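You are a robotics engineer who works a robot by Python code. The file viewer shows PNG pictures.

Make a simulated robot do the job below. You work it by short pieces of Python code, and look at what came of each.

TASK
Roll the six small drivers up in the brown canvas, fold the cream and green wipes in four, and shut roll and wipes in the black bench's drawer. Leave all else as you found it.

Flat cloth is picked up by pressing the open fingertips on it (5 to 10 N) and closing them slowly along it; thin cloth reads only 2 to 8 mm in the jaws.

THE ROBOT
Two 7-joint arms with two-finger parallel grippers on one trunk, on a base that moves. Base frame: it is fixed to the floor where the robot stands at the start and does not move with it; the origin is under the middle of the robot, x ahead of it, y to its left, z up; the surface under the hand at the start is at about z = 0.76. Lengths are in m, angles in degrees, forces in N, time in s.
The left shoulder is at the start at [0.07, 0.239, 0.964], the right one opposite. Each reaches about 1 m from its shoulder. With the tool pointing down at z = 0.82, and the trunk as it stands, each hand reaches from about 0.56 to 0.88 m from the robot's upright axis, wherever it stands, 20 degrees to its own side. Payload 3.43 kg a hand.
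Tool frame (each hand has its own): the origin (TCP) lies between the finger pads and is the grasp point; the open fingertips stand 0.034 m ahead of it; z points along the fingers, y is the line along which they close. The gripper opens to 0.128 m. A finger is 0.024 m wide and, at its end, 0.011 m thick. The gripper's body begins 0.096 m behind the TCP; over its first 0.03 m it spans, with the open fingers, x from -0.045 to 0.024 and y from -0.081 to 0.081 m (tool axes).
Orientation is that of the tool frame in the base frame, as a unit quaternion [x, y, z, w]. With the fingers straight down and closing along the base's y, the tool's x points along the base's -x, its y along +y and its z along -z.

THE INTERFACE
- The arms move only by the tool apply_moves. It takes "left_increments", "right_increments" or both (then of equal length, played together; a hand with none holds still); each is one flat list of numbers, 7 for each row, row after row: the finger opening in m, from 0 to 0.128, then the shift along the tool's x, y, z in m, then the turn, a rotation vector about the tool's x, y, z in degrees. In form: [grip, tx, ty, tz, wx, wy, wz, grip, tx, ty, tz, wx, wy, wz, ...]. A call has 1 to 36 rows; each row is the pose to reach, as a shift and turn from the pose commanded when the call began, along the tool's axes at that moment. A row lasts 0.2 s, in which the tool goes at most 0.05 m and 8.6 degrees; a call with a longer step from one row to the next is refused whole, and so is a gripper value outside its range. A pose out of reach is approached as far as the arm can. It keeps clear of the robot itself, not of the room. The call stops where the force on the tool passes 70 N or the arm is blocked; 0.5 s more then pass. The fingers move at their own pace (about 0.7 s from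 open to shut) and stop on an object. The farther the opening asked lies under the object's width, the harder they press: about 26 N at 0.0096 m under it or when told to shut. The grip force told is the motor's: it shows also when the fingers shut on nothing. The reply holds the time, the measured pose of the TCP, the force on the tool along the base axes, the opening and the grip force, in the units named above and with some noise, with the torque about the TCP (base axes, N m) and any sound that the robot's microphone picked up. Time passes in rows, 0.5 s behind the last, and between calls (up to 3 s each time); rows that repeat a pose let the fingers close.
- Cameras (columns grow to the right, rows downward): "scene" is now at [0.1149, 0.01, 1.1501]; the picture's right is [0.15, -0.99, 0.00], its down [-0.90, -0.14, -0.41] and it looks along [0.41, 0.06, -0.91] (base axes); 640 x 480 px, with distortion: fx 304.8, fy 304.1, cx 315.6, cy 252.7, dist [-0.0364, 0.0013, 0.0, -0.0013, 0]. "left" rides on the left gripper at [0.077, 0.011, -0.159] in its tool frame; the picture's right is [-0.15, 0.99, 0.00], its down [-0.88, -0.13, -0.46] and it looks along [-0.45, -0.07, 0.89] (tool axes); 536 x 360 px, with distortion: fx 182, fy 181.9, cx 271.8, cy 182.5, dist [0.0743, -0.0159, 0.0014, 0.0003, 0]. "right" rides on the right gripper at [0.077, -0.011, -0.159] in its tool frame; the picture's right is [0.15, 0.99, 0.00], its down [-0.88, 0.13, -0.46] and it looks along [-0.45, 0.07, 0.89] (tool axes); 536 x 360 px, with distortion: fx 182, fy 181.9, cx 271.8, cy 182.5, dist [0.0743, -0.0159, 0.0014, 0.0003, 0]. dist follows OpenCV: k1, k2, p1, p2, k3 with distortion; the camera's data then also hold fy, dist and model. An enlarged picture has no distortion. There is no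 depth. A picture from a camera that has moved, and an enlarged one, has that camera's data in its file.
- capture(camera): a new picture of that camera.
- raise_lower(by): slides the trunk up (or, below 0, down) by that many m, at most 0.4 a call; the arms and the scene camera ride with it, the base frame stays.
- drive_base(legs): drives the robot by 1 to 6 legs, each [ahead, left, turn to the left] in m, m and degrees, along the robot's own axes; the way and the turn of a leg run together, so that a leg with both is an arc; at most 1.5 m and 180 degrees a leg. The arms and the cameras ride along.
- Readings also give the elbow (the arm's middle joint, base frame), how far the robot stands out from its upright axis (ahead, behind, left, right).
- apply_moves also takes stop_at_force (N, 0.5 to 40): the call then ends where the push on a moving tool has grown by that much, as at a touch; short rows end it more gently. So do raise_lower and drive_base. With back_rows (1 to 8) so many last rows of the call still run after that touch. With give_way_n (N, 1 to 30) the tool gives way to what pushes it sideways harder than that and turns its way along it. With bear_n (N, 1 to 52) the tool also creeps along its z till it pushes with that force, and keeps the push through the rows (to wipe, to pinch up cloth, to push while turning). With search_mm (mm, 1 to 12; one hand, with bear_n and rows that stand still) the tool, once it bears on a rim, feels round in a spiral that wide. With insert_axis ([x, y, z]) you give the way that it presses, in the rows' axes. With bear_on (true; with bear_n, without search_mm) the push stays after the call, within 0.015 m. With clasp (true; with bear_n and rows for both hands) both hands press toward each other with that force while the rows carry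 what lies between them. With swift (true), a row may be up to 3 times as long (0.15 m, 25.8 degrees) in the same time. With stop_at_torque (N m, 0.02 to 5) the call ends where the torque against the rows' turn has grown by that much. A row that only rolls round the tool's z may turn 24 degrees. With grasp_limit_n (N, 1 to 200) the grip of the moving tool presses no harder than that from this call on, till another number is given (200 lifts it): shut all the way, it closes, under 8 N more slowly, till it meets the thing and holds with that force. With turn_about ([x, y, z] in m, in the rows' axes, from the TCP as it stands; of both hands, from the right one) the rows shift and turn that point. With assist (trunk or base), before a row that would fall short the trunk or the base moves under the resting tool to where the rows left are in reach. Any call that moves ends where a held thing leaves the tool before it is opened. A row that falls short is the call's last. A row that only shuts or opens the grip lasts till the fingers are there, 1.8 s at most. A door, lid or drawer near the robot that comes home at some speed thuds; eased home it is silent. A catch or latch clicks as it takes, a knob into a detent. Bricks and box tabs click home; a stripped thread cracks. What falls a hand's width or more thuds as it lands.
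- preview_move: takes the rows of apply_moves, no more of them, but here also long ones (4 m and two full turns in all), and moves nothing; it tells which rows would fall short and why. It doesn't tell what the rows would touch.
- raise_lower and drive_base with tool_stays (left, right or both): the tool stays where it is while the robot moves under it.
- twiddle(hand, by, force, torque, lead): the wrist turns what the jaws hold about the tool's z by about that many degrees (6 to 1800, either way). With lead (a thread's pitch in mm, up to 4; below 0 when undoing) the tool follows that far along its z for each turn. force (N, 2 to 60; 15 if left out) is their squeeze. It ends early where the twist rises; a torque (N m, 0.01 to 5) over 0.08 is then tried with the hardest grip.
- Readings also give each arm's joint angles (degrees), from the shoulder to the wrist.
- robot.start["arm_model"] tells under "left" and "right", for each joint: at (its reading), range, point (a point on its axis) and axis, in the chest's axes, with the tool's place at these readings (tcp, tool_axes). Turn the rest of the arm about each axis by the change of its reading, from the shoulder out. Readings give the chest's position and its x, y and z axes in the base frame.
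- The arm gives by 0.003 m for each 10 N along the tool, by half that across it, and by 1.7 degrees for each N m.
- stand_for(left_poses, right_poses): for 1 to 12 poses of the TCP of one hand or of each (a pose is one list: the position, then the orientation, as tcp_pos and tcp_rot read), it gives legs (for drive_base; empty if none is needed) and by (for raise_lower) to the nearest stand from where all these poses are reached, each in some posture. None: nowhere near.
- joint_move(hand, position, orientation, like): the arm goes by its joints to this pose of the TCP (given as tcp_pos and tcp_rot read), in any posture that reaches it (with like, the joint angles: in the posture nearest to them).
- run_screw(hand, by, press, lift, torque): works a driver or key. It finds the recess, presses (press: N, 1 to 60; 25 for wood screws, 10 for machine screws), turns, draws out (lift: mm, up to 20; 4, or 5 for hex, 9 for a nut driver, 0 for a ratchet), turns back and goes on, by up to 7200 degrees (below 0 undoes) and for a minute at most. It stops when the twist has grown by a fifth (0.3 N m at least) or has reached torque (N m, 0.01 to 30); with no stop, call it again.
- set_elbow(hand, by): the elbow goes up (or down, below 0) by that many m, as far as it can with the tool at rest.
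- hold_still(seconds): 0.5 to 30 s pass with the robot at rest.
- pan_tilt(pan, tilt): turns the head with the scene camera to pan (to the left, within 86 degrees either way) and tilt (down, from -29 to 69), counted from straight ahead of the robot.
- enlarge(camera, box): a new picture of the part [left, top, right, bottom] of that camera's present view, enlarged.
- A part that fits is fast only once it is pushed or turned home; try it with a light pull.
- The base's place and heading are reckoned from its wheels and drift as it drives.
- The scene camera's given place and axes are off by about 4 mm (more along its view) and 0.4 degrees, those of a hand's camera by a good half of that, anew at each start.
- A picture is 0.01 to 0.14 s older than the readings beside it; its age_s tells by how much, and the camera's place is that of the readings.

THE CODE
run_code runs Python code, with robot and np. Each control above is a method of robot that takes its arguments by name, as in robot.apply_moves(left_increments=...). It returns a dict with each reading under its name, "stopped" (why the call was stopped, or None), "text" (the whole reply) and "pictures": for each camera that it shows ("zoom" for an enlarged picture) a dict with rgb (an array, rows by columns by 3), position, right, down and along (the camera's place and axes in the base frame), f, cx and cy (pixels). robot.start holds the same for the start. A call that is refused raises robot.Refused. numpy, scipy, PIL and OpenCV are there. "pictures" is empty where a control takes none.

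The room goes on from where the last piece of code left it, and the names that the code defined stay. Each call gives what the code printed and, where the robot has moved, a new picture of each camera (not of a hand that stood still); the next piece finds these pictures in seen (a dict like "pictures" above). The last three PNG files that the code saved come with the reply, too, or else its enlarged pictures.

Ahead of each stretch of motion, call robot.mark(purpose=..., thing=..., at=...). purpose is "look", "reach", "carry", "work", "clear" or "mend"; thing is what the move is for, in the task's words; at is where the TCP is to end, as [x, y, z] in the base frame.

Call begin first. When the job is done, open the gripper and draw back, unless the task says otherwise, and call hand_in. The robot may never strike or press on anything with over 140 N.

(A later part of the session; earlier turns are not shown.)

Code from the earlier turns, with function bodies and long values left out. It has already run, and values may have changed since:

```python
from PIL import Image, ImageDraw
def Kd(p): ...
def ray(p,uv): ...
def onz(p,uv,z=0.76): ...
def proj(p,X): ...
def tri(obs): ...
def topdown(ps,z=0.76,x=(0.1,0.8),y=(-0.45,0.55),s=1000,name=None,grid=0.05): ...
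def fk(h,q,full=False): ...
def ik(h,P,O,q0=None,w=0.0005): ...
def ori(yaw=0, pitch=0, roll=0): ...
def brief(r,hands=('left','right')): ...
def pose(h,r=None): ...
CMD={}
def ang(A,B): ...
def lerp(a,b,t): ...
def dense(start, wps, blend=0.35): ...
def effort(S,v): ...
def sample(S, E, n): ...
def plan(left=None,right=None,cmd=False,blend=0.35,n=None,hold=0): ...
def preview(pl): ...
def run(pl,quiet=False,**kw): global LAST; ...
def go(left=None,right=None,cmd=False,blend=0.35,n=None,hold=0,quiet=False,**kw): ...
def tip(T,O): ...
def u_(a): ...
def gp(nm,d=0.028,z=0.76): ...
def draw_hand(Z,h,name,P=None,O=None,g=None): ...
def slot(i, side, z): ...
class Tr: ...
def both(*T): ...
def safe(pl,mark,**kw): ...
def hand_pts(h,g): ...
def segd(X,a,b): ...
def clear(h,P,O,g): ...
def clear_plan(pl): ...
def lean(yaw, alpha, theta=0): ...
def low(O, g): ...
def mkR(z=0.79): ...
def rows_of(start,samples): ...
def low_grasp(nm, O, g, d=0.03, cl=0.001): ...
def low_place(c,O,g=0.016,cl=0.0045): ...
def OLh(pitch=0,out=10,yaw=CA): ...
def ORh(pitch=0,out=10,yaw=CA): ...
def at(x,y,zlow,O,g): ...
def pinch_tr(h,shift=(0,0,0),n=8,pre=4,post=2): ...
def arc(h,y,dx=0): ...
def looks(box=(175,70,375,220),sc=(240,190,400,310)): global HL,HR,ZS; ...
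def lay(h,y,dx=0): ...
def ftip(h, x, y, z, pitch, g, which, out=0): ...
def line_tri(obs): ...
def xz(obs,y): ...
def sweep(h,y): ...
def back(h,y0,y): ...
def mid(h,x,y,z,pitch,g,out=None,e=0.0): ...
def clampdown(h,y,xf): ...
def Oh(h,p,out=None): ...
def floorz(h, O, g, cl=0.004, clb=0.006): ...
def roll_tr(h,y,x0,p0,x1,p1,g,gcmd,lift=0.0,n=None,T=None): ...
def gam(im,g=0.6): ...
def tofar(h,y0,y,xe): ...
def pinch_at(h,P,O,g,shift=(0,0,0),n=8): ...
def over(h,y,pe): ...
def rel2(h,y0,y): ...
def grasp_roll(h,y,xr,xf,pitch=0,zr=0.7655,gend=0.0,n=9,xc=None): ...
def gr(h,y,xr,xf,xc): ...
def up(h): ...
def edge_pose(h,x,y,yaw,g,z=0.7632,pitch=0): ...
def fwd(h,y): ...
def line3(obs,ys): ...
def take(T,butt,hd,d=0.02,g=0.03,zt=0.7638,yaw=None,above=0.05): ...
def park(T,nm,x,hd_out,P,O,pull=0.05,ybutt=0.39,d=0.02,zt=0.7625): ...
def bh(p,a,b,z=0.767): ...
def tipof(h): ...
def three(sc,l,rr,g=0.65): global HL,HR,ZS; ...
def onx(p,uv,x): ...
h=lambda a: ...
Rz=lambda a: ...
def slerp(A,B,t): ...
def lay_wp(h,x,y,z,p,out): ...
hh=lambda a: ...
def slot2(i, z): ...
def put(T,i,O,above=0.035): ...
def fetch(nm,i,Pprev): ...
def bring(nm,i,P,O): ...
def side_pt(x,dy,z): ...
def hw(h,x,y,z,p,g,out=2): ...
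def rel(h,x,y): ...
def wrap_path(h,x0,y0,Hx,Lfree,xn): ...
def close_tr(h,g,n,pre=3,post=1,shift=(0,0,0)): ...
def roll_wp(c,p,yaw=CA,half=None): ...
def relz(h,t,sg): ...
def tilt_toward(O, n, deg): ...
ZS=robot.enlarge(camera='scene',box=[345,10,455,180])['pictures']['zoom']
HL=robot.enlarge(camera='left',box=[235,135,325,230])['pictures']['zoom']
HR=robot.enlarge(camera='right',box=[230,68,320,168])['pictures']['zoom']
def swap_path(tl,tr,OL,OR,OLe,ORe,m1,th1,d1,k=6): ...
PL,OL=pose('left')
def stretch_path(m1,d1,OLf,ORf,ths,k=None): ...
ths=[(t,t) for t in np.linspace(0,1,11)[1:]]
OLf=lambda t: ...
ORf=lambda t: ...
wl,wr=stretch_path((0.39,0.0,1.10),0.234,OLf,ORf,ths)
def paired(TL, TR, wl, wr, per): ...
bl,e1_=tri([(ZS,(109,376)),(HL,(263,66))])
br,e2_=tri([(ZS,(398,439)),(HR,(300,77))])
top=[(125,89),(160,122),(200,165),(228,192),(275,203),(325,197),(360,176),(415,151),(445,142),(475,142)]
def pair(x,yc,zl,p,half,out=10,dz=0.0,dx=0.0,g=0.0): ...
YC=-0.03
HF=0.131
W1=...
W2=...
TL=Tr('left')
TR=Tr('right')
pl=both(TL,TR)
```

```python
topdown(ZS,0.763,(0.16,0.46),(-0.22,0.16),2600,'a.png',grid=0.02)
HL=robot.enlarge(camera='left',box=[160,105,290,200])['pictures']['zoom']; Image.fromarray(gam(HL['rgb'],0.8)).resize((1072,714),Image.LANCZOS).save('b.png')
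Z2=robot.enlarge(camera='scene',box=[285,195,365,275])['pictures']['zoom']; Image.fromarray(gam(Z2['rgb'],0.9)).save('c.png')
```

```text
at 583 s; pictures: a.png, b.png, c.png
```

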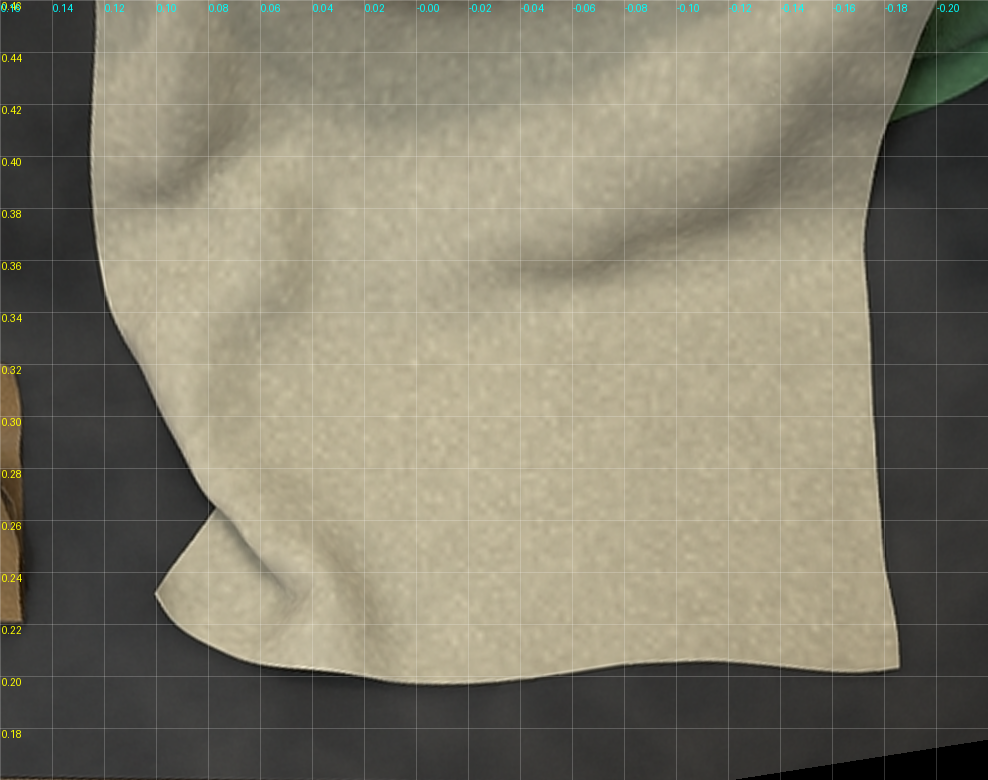

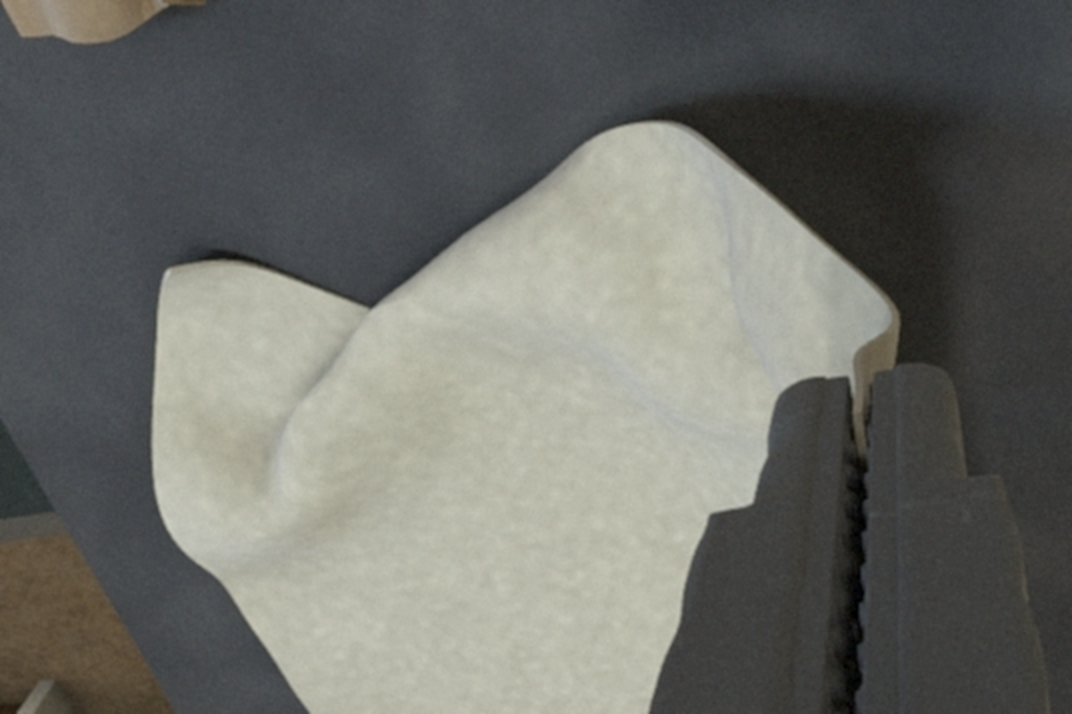

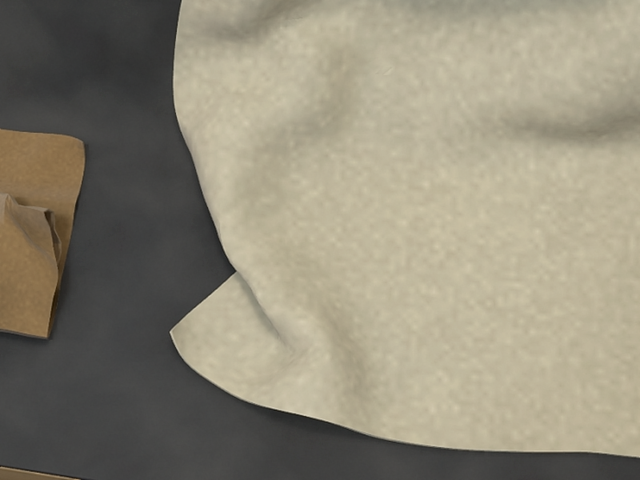

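```python
YC=-0.02; HF=0.137
W1=[pair(0.32,-0.028,0.965,-6,0.134,11,0.006),pair(0.25,-0.024,1.035,-14,HF,12,0.006),pair(0.18,YC,1.08,-20,HF,12,0.006)]
TL=Tr('left'); TR=Tr('right')
paired(TL,TR,[w[0] for w in W1],[w[1] for w in W1],4)
pl=both(TL,TR); clear_plan(pl)
r=safe(pl,('mend','cream wipe lifted to drop its pleat','right'))
three((240,140,480,320),(190,60,350,200),(190,60,350,200),g=0.7)
```

```text
clear left {'wall': 0.2435, 'rail': 0.1686, 'table': 0.1328}
 clear right {'wall': 0.2428, 'rail': 0.2294, 'table': 0.138}
 hand-hand 0.229
preview 12 rows: every row is in reach
t 586.0 stopped None base [-0.2005, 0.002, 0.3] chest [-0.1957, -0.0004, 1.2835]
  left [0.1926, 0.123, 1.1113] [0.679, 0.706, -0.195, -0.05] F [1.0, -2.2, -0.4] open 0.0019 g 15.4 q [100.7, 42.1, -95.1, 127.3, 118.7, -77.0, -6.5] elb [0.202, 0.504, 1.344]
  right [0.1905, -0.1622, 1.1165] [-0.678, 0.708, 0.192, -0.049] F [0.9, 2.7, 1.8] open 0.0019 g 15.9 q [85.9, 47.4, -75.2, 128.8, 115.9, -91.2, -3.6] elb [0.184, -0.532, 1.27]
   err left [ 1.2 -1.1  0. ] 0.1
   err right [-0.9  1.9 -0.8] 0.5
    ["left joints allow a turn about the tool's z of: [180.0, -210.0]", "right joints allow a turn about the tool's z of: [210.0, -170.0]"]
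at 587 s; pictures: scene, right, left, a.png, b.png, c.png
```

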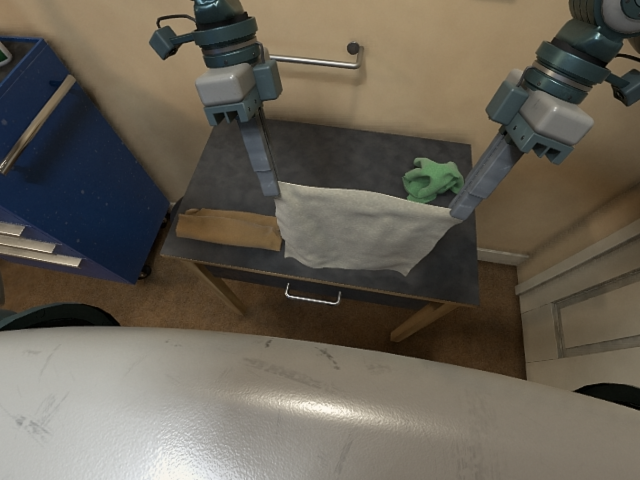

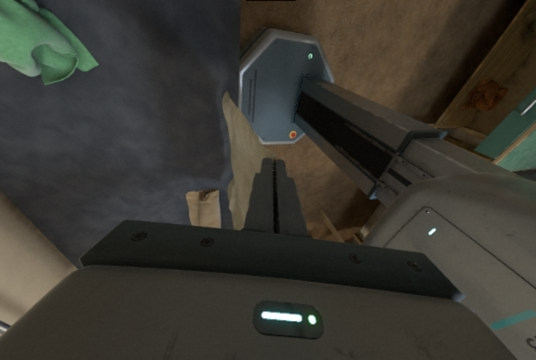

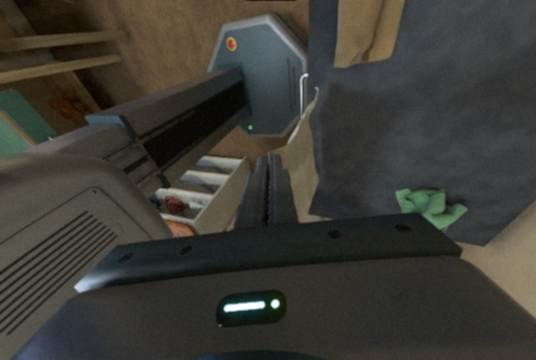

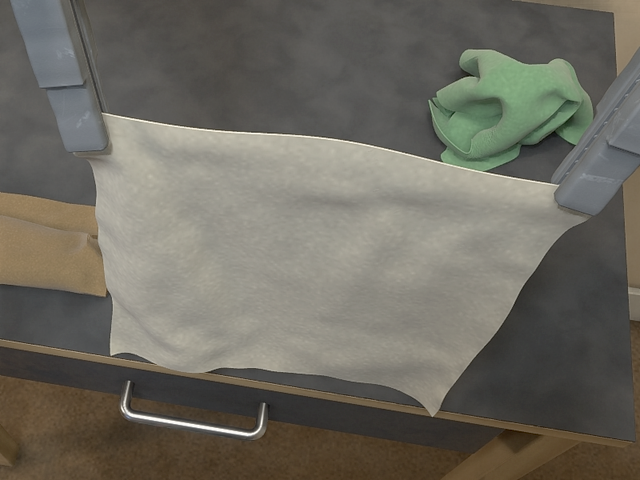

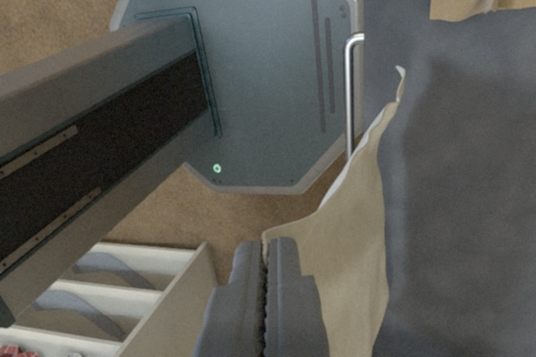

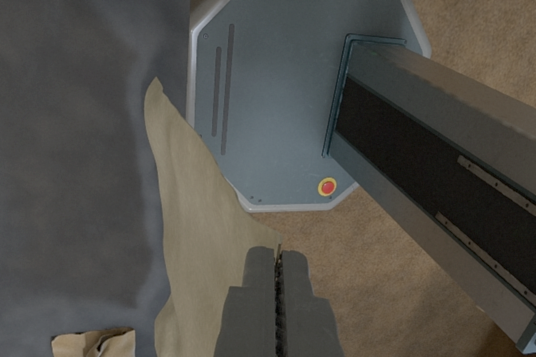

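```python
HF=0.136
W2=[pair(0.152,YC,1.05,-22,HF,12,0.008),pair(0.16,YC,1.028,-22,HF,12,0.008),pair(0.225,YC,1.005,-17,HF,12,0.008),pair(0.30,YC,0.972,-11,HF,11,0.008),pair(0.368,YC,0.93,-5,HF,10,0.007),pair(0.425,YC,0.886,0,HF,10,0.006)]
TL=Tr('left',cmd=True); TR=Tr('right',cmd=True)
paired(TL,TR,[w[0] for w in W2],[w[1] for w in W2],3)
pl=both(TL,TR); clear_plan(pl)
r=safe(pl,('work','lower half of the cream wipe laid flat','right'))
three((270,130,440,280),(150,60,350,220),(190,60,390,220),g=0.7)
topdown(ZS,0.763,(0.16,0.46),(-0.22,0.16),2600,'d.png',grid=0.02);
```

```text
clear left {'wall': 0.199, 'rail': 0.1234, 'table': 0.1239}
 clear right {'wall': 0.199, 'rail': 0.1935, 'table': 0.1299}
 hand-hand 0.238
preview 18 rows: every row is in reach
t 593.7 stopped None base [-0.2005, 0.002, 0.3] chest [-0.1947, -0.0003, 1.2824]
  left [0.4256, 0.1217, 0.9191] [0.705, 0.704, -0.062, 0.058] F [-0.7, -2.3, -0.3] open 0.0019 g 14.8 q [85.7, 31.5, -103.3, 94.2, 89.7, -66.1, -28.1] elb [0.248, 0.437, 1.246]
  right [0.4252, -0.1615, 0.9252] [0.705, -0.705, -0.06, -0.059] F [0.0, 2.5, 2.4] open 0.0019 g 15.7 q [73.4, 37.2, -83.8, 96.0, 81.5, -79.1, -32.1] elb [0.218, -0.471, 1.183]
   err left [ 0.6 -0.2 -0.4] 0.4
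   err right [ 0.2  0.4 -0.3] 0.4
    ["left joints allow a turn about the tool's z of: [140.0, -200.0]", "right joints allow a turn about the tool's z of: [220.0, -140.0]"]
at 594 s; pictures: scene, right, left, b.png, c.png, d.png
```

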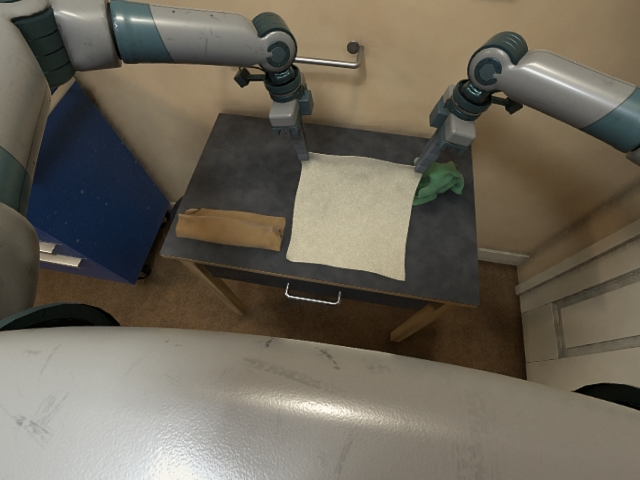

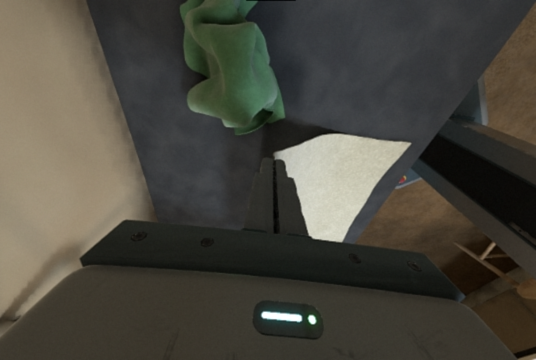

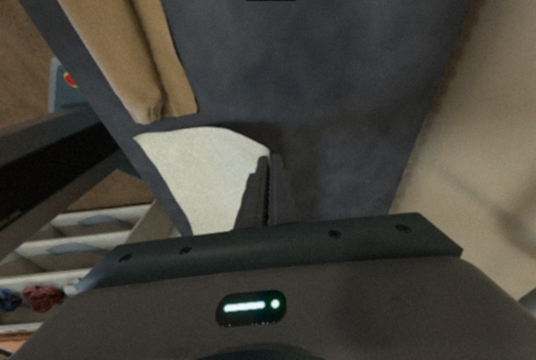

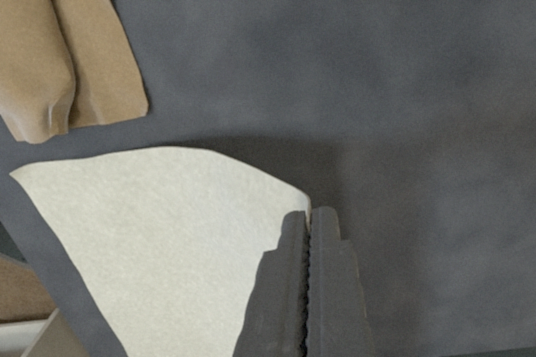

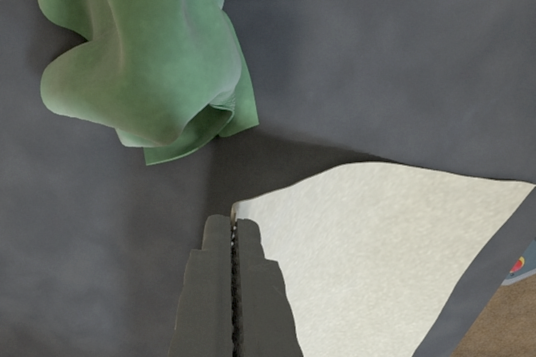

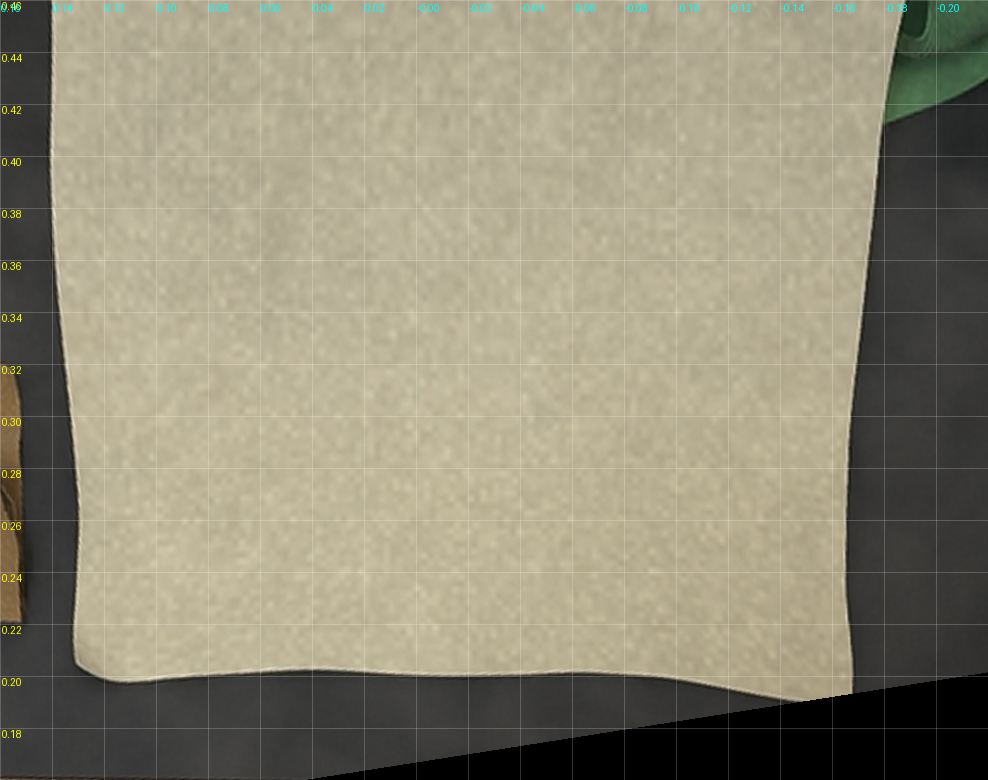

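```python
YC=-0.019; HF=0.1355
W3=[pair(0.39,YC,0.895,2,HF,10,0.006),pair(0.35,YC,0.89,10,HF,9,0.006,-0.003),pair(0.305,YC,0.872,22,HF,8,0.005,-0.005),pair(0.26,YC,0.84,35,HF,6,0.004,-0.007),pair(0.228,YC,0.805,46,HF,4,0.002,-0.008),pair(0.214,YC,0.779,50,HF,3,0.0,-0.008)]
TL=Tr('left',cmd=True); TR=Tr('right',cmd=True)
paired(TL,TR,[w[0] for w in W3],[w[1] for w in W3],3)
pl=both(TL,TR); clear_plan(pl)
r=safe(pl,('work','cream wipe folded in half','right'))
three((270,170,440,300),(210,110,350,210),(190,110,330,210),g=0.8)
```

```text
clear left {'wall': 0.2019, 'rail': 0.1263, 'table': 0.0102}
 clear right {'wall': 0.2019, 'rail': 0.1954, 'table': 0.0102}
 hand-hand 0.179
preview 18 rows: every row is in reach
t 597.9 stopped None base [-0.2005, 0.002, 0.3] chest [-0.1974, -0.0005, 1.2841]
  left [0.1884, 0.1182, 0.8018] [0.65, 0.633, 0.282, 0.313] F [-1.0, -0.1, 0.7] open 0.0019 g 15.6 q [47.1, 31.0, -119.5, 133.2, -19.1, -103.2, 20.6] elb [0.137, 0.437, 1.013]
  right [0.1796, -0.1562, 0.8] [0.648, -0.634, 0.282, -0.315] F [-1.4, 1.5, 2.0] open 0.0019 g 15.7 q [38.0, 40.3, -110.9, 135.1, -25.9, -96.8, 13.1] elb [0.075, -0.492, 1.004]
   err left [ 0.4 -0.1  1. ] 0.3
   err right [-0.4  0.1 -0.8] 0.2
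    ["left joints allow a turn about the tool's z of: [220.0, -250.0]", "right joints allow a turn about the tool's z of: [260.0, -220.0]"]
at 598 s; pictures: scene, right, left, a.png, b.png, c.png
```

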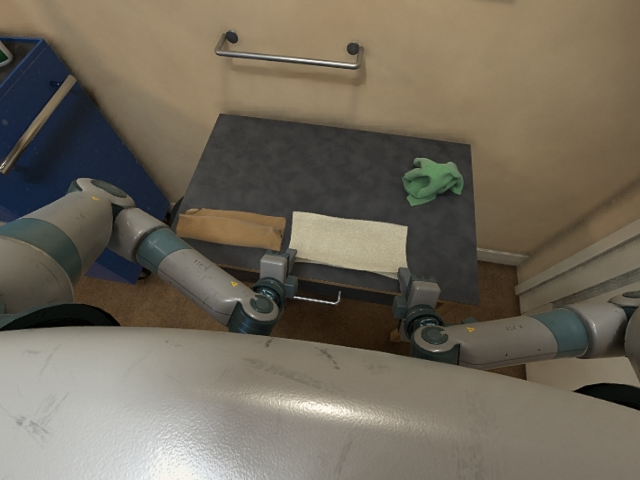

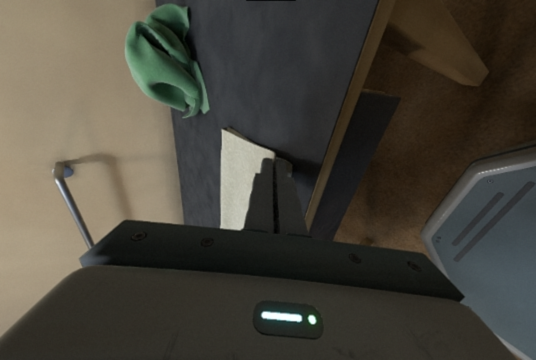

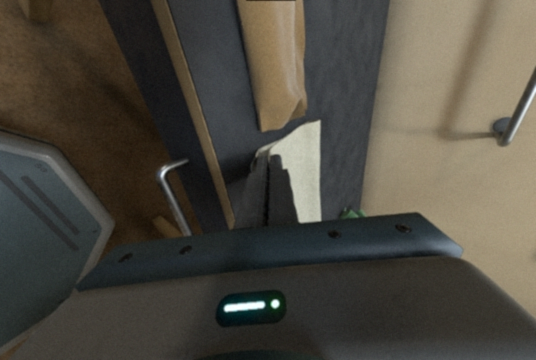

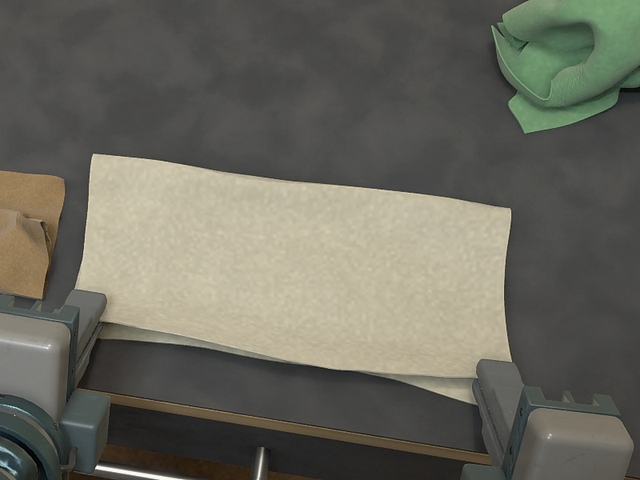

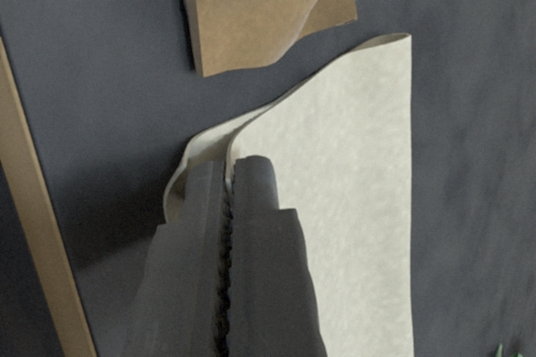

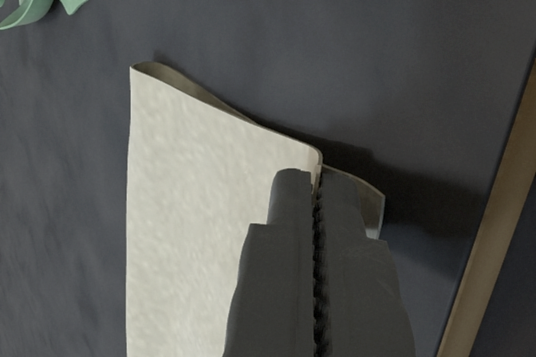

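```python
def let_go(h,g=0.016,back=0.03,up=0.004):
    P,O=CMD[h]; c=O[:,1]*np.sign(O[2,1])     # toward the upper finger
    f=O[:,2].copy(); f[2]=0; f/=np.linalg.norm(f)
    T=Tr(h,cmd=True); P1=P+c*(g/2-0.002)
    T.to([(P1,O,g)],n=2).to([(P1-f*back+[0,0,up],O,g)],n=3); return T
TL=let_go('left'); TR=let_go('right')
TL.to([hw('left',0.20,0.13,0.85,15,0.04,10)],n=6); TR.to([hw('right',0.19,-0.17,0.85,15,0.04,10)],n=6)
pl=both(TL,TR); clear_plan(pl)
r=safe(pl,('clear','half-folded cream wipe','right'))
three((270,190,430,300),(170,90,370,230),(170,90,370,230),g=0.8)
topdown(ZS,0.765,(0.16,0.38),(-0.21,0.17),2600,'d.png',grid=0.02);
```

```text
clear left {'wall': 0.4568, 'rail': 0.381, 'table': 0.0086}
 clear right {'wall': 0.4694, 'rail': 0.4276, 'table': 0.0086}
 hand-hand 0.179
preview 11 rows: left hand would fall short: row 9 (row 9: joint 4 at its end (1 is at the shoulder); short by 0.015 m and 6.0 degrees; another posture of the arm reaches the last pose; with assist the robot looks for a place from which the rows are in reach)
right hand would fall short: row 8, 9, 10, 11 (row 8: joint 4 at its end (1 is at the shoulder); short by 0.017 m and 7.0 degrees; the last pose is in reach with the trunk moved by 0.05 m; with assist the robot looks for a place from which the rows are in reach)
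NOT RUN
at 598 s; pictures: scene, b.png, c.png, d.png
```

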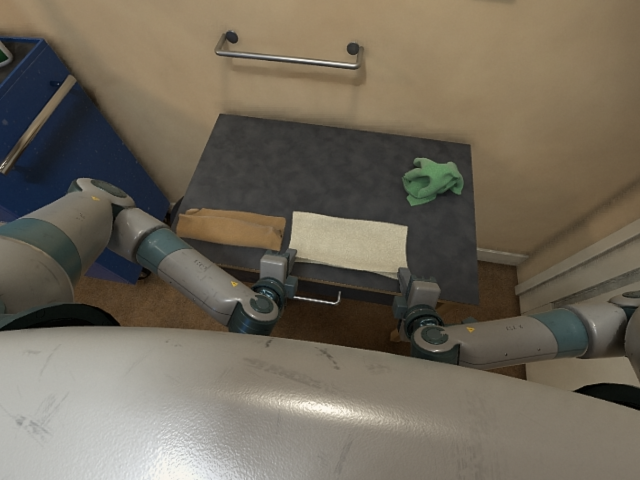

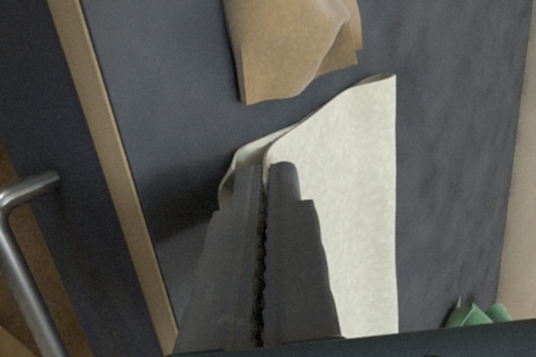

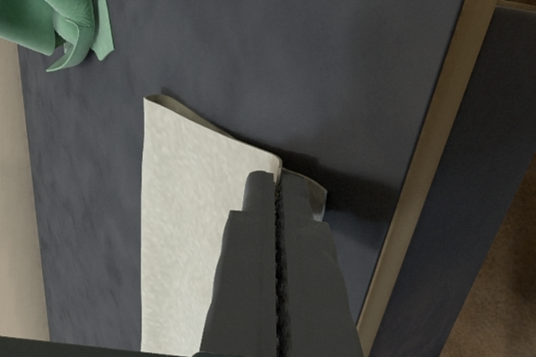

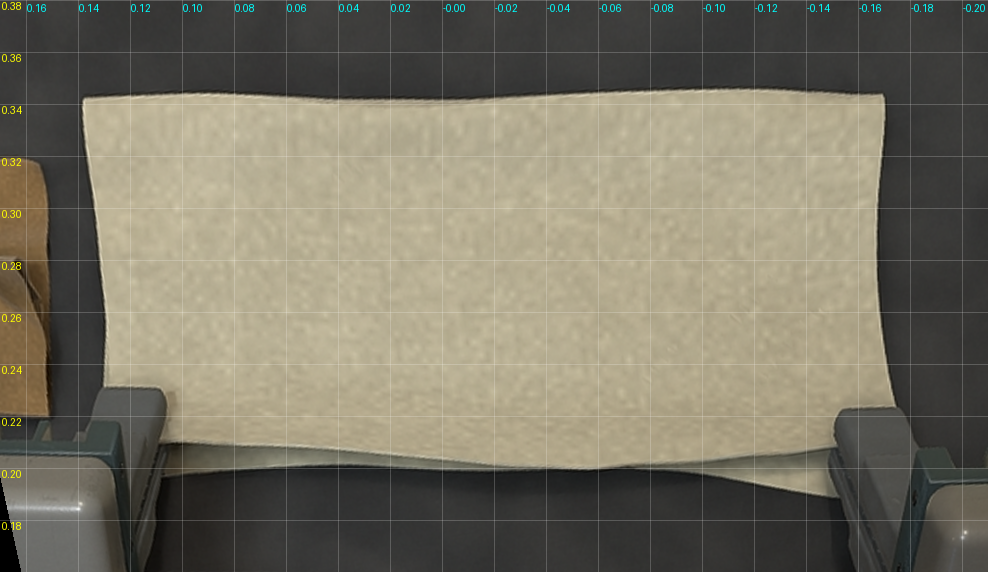

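```python
TL=let_go('left',back=0.028); TR=let_go('right',back=0.028)
def hw0(h,x,y,z,p,g,out=0,yaw=0): O=(OLh if h=='left' else ORh)(p,out,yaw); return (tip((x,y,z),O),O,g)
TL.to([hw0('left',0.195,0.125,0.80,22,0.025,4),hw0('left',0.22,0.14,0.84,-3,0.04,8,-10)],n=8); TR.to([hw0('right',0.19,-0.16,0.797,22,0.025,4),hw0('right',0.205,-0.175,0.835,-5,0.04,8,-10)],n=8)
pl=both(TL,TR); clear_plan(pl)
r=safe(pl,('clear','half-folded cream wipe','right'))
three((270,190,430,300),(170,90,370,230),(170,90,370,230),g=0.8)
topdown(ZS,0.765,(0.16,0.38),(-0.21,0.17),2600,'d.png',grid=0.02);
```

```text
clear left {'wall': 0.3873, 'rail': 0.3117, 'table': 0.0086}
 clear right {'wall': 0.4017, 'rail': 0.3745, 'table': 0.0086}
 hand-hand 0.179
preview 13 rows: every row is in reach
t 601.4 stopped None base [-0.2005, 0.002, 0.3] chest [-0.1961, -0.0004, 1.284]
  left [0.2232, 0.1444, 0.8742] [0.761, 0.644, -0.071, 0.023] F [-0.5, 0.0, -0.5] open 0.041 g 0.0 q [67.7, 42.3, -93.9, 126.0, 70.5, -77.9, -15.1] elb [0.18, 0.505, 1.154]
  right [0.2072, -0.1799, 0.8685] [-0.638, 0.766, 0.075, 0.025] F [-0.3, 1.1, 1.9] open 0.041 g 0.1 q [59.5, 49.1, -86.3, 129.9, 66.8, -80.0, 0.8] elb [0.135, -0.541, 1.132]
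   err left [0.6 0.  0.6] 0.4
   err right [ 0.1  0.3 -0. ] 0.4
    ["left joints allow a turn about the tool's z of: [160.0, -200.0]", "right joints allow a turn about the tool's z of: [180.0, -180.0]"]
at 601 s; pictures: scene, right, left, b.png, c.png, d.png
```

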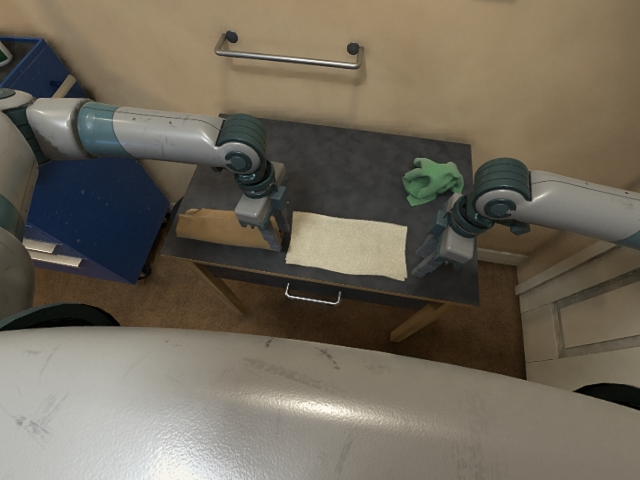

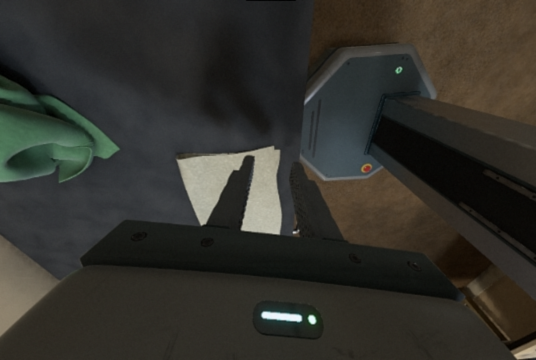

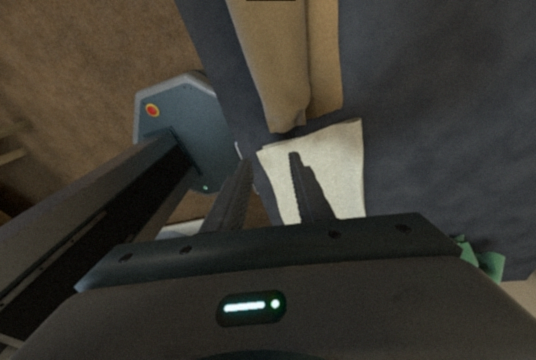

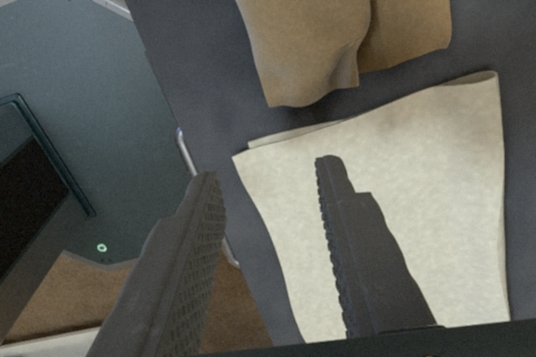

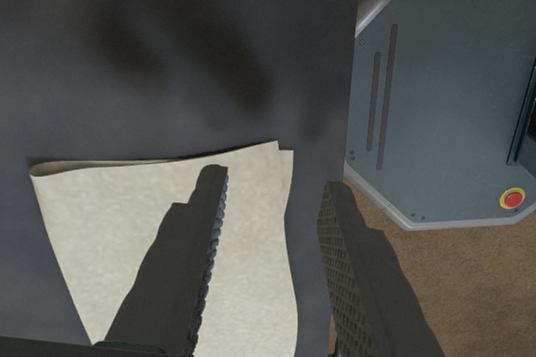

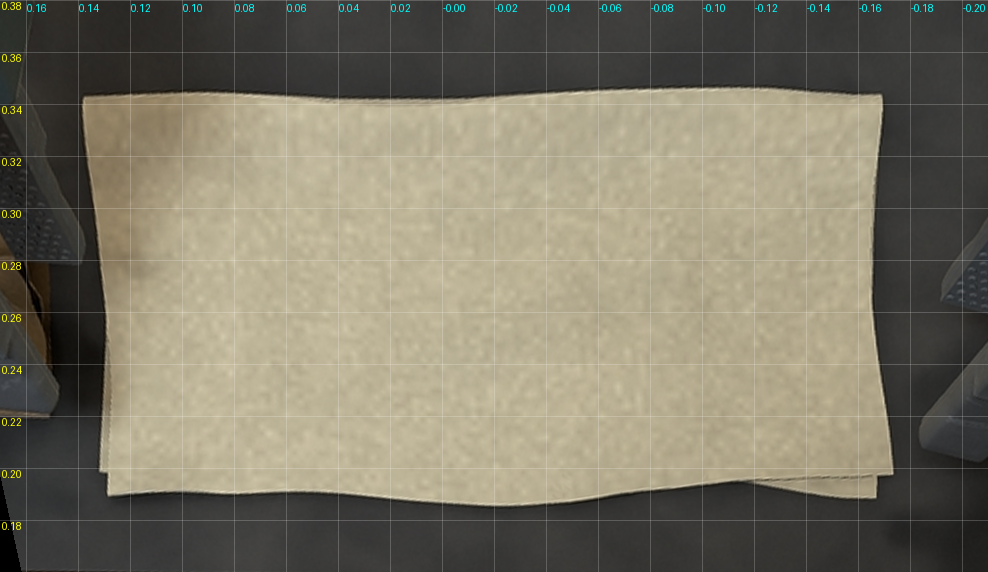

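```python
YW=-87.8
mF=np.array([0.332,-0.014,0.769]); mN=np.array([0.217,-0.0185,0.768])
TL=Tr('left').to([hw0('left',0.31,0.06,0.84,0,0.05,8,-55),hw0('left',*(mF+[0,0,0.035]),0,0.05,5,YW),hw0('left',*mF,0,0.05,5,YW)+(0.4,)],n=15)
TR=Tr('right').to([hw0('right',0.21,-0.10,0.83,0,0.05,8,-55),hw0('right',*(mN+[0,0,0.035]),0,0.05,5,YW),hw0('right',*mN,0,0.05,5,YW)+(0.4,)],n=15)
pl=both(TL,TR); clear_plan(pl)
r=safe(pl,('reach','middle line of the cream wipe','right'))
print(tipof('left'),tipof('right'))
three((270,190,430,300),(190,100,350,210),(190,100,350,210),g=0.8)
```

```text
clear left {'wall': 0.2272, 'rail': 0.1534, 'table': 0.008}
 clear right {'wall': 0.4029, 'rail': 0.3652, 'table': 0.007}
 hand-hand 0.042
preview 15 rows: every row is in reach
t 605.2 stopped None base [-0.2005, 0.002, 0.3] chest [-0.1955, -0.0005, 1.2836]
  left [0.3341, -0.0142, 0.8024] [0.999, 0.019, -0.042, 0.0] F [-0.5, 0.6, -0.8] open 0.0494 g 0.1 q [70.9, 12.1, -101.5, 88.7, 75.7, -75.5, -98.1] elb [0.269, 0.299, 1.139]
  right [0.2139, -0.0188, 0.8021] [-0.02, 0.999, 0.002, 0.042] F [-3.4, 4.7, 2.3] open 0.05 g 0.0 q [47.6, 20.3, -84.1, 117.6, 45.1, -98.7, 89.1] elb [0.178, -0.356, 1.008]
   err left [-0.9 -0.3 -0.5] 0.2
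   err right [-0.1 -0.2  0.2] 0.2
    ["left joints allow a turn about the tool's z of: [70.0, -300.0]", "right joints allow a turn about the tool's z of: [100.0, -300.0]"]
[ 0.3312 -0.0143  0.7685] [ 0.2167 -0.0186  0.7682]
at 605 s; pictures: scene, right, left, a.png, b.png, c.png
```

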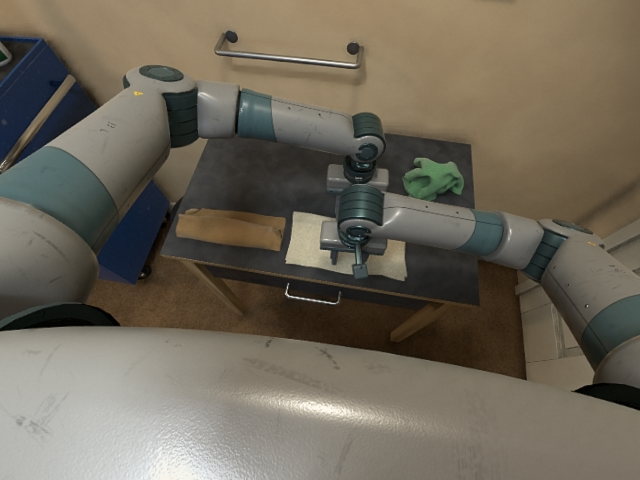

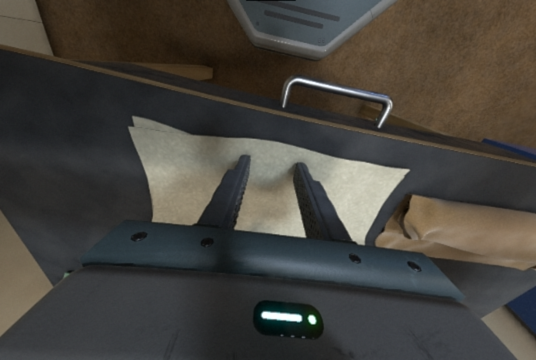

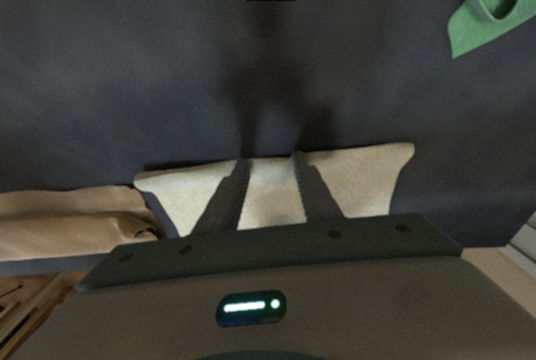

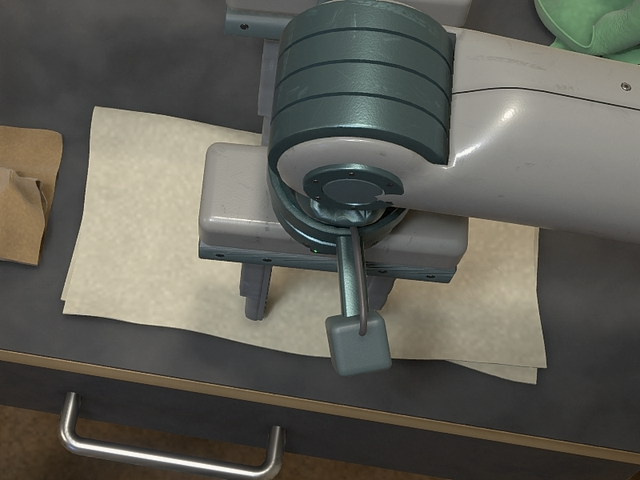

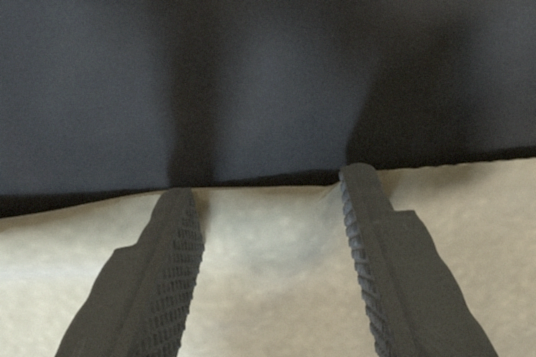

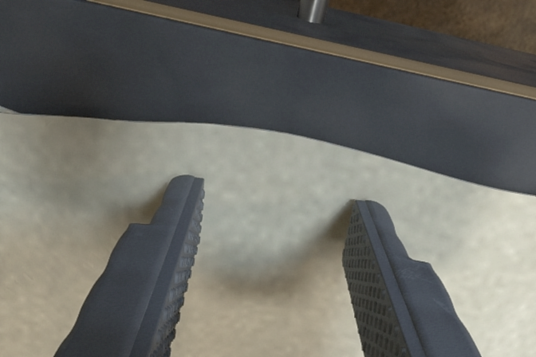

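```python
ZS0=ZS
r=safe(both(pinch_tr('left',n=10,pre=6,post=2),pinch_tr('right',n=10,pre=6,post=2)),('reach','middle line of the cream wipe','right'),bear_n=8,grasp_limit_n=18)
print(tipof('left'),tipof('right'))
three((270,190,430,300),(190,100,350,210),(190,100,350,210),g=0.8)
topdown(ZS,0.765,(0.16,0.38),(-0.21,0.17),2600,'d.png',grid=0.02);
```

```text
preview 18 rows: every row is in reach
t 610.3 stopped None base [-0.2005, 0.002, 0.3] chest [-0.1968, -0.0009, 1.2837]
  left [0.3332, -0.017, 0.7965] [0.999, 0.018, -0.042, 0.006] F [0.2, -1.7, 9.2] open 0.0097 g 15.1 q [70.2, 12.1, -101.4, 88.1, 75.2, -74.6, -98.8] elb [0.267, 0.299, 1.134]
  right [0.214, -0.0188, 0.7976] [-0.02, 0.999, 0.003, 0.042] F [-3.0, 3.5, 7.8] open 0.0024 g 15.9 q [47.2, 20.3, -84.2, 116.9, 44.7, -98.1, 88.6] elb [0.176, -0.357, 1.006]
   err left [-0.9 -2.8 -5.9] 0.7
   err right [ 0.1  0.  -4.5] 0.1
    ["left joints allow a turn about the tool's z of: [70.0, -300.0]", "right joints allow a turn about the tool's z of: [110.0, -300.0]"]
[ 0.3304 -0.0175  0.7626] [ 0.2168 -0.0185  0.7637]
at 610 s; pictures: scene, right, left, b.png, c.png, d.png
```

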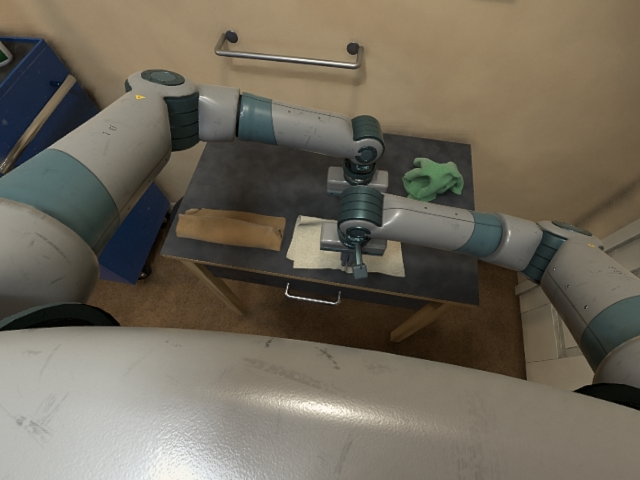

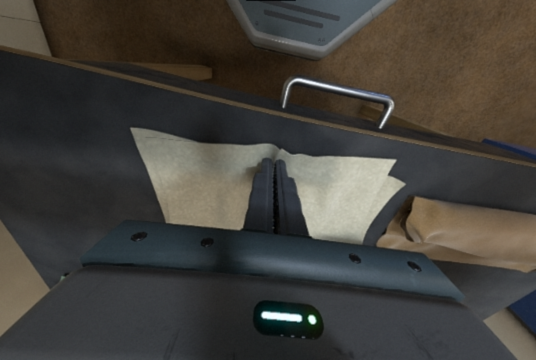

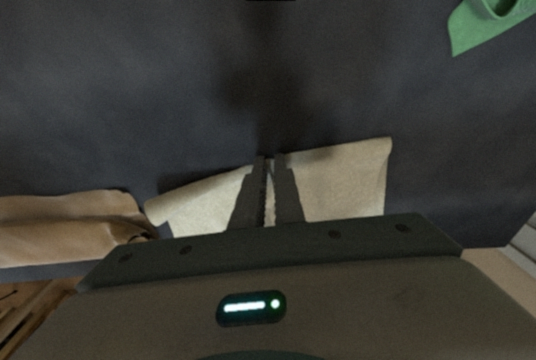

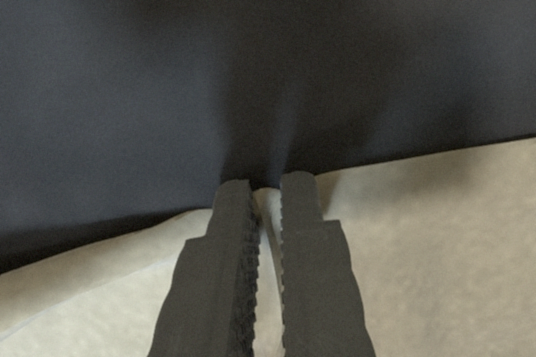

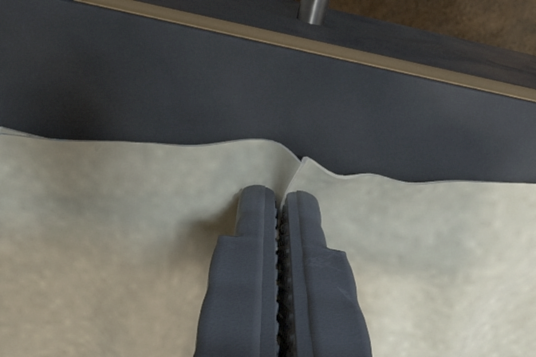

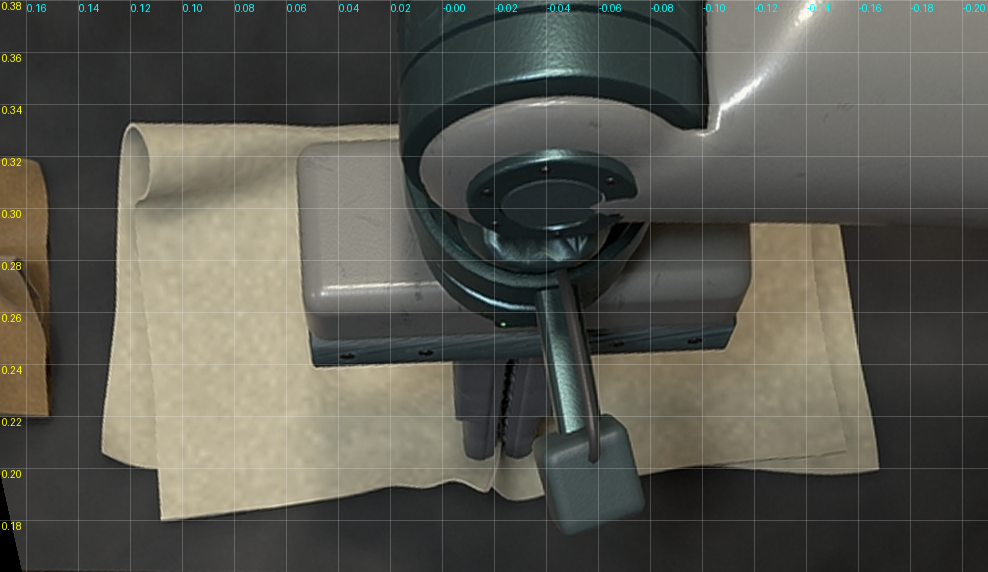

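```python
r=safe(both(close_tr('left',0.051,8,pre=0,post=1),close_tr('right',0.051,8,pre=0,post=1)),('mend','cream wipe smoothed again','right'))
three((270,190,430,300),(190,100,350,210),(190,100,350,210),g=0.8)
topdown(ZS,0.765,(0.16,0.38),(-0.21,0.17),2600,'d.png',grid=0.02);
```

```text
preview 9 rows: every row is in reach
t 618.8 stopped None base [-0.2004, 0.002, 0.3] chest [-0.1954, -0.0004, 1.2836]
  left [0.3336, -0.0174, 0.7972] [0.999, 0.017, -0.045, 0.006] F [-0.3, 0.8, -1.0] open 0.0513 g 0.1 q [70.2, 12.0, -101.2, 88.0, 75.6, -74.9, -99.0] elb [0.267, 0.298, 1.1339]
  right [0.2148, -0.0188, 0.7984] [-0.02, 0.999, 0.004, 0.039] F [-3.5, 4.4, 2.4] open 0.0508 g 0.1 q [47.2, 20.4, -83.8, 117.1, 45.0, -98.1, 88.4] elb [0.176, -0.358, 1.006]
   err left [ 0.4 -0.4  0.7] 0.4
   err right [0.8 0.  0.8] 0.4
    ["left joints allow a turn about the tool's z of: [70.0, -300.0]", "right joints allow a turn about the tool's z of: [110.0, -300.0]"]
at 619 s; pictures: scene, right, left, b.png, c.png, d.png
```

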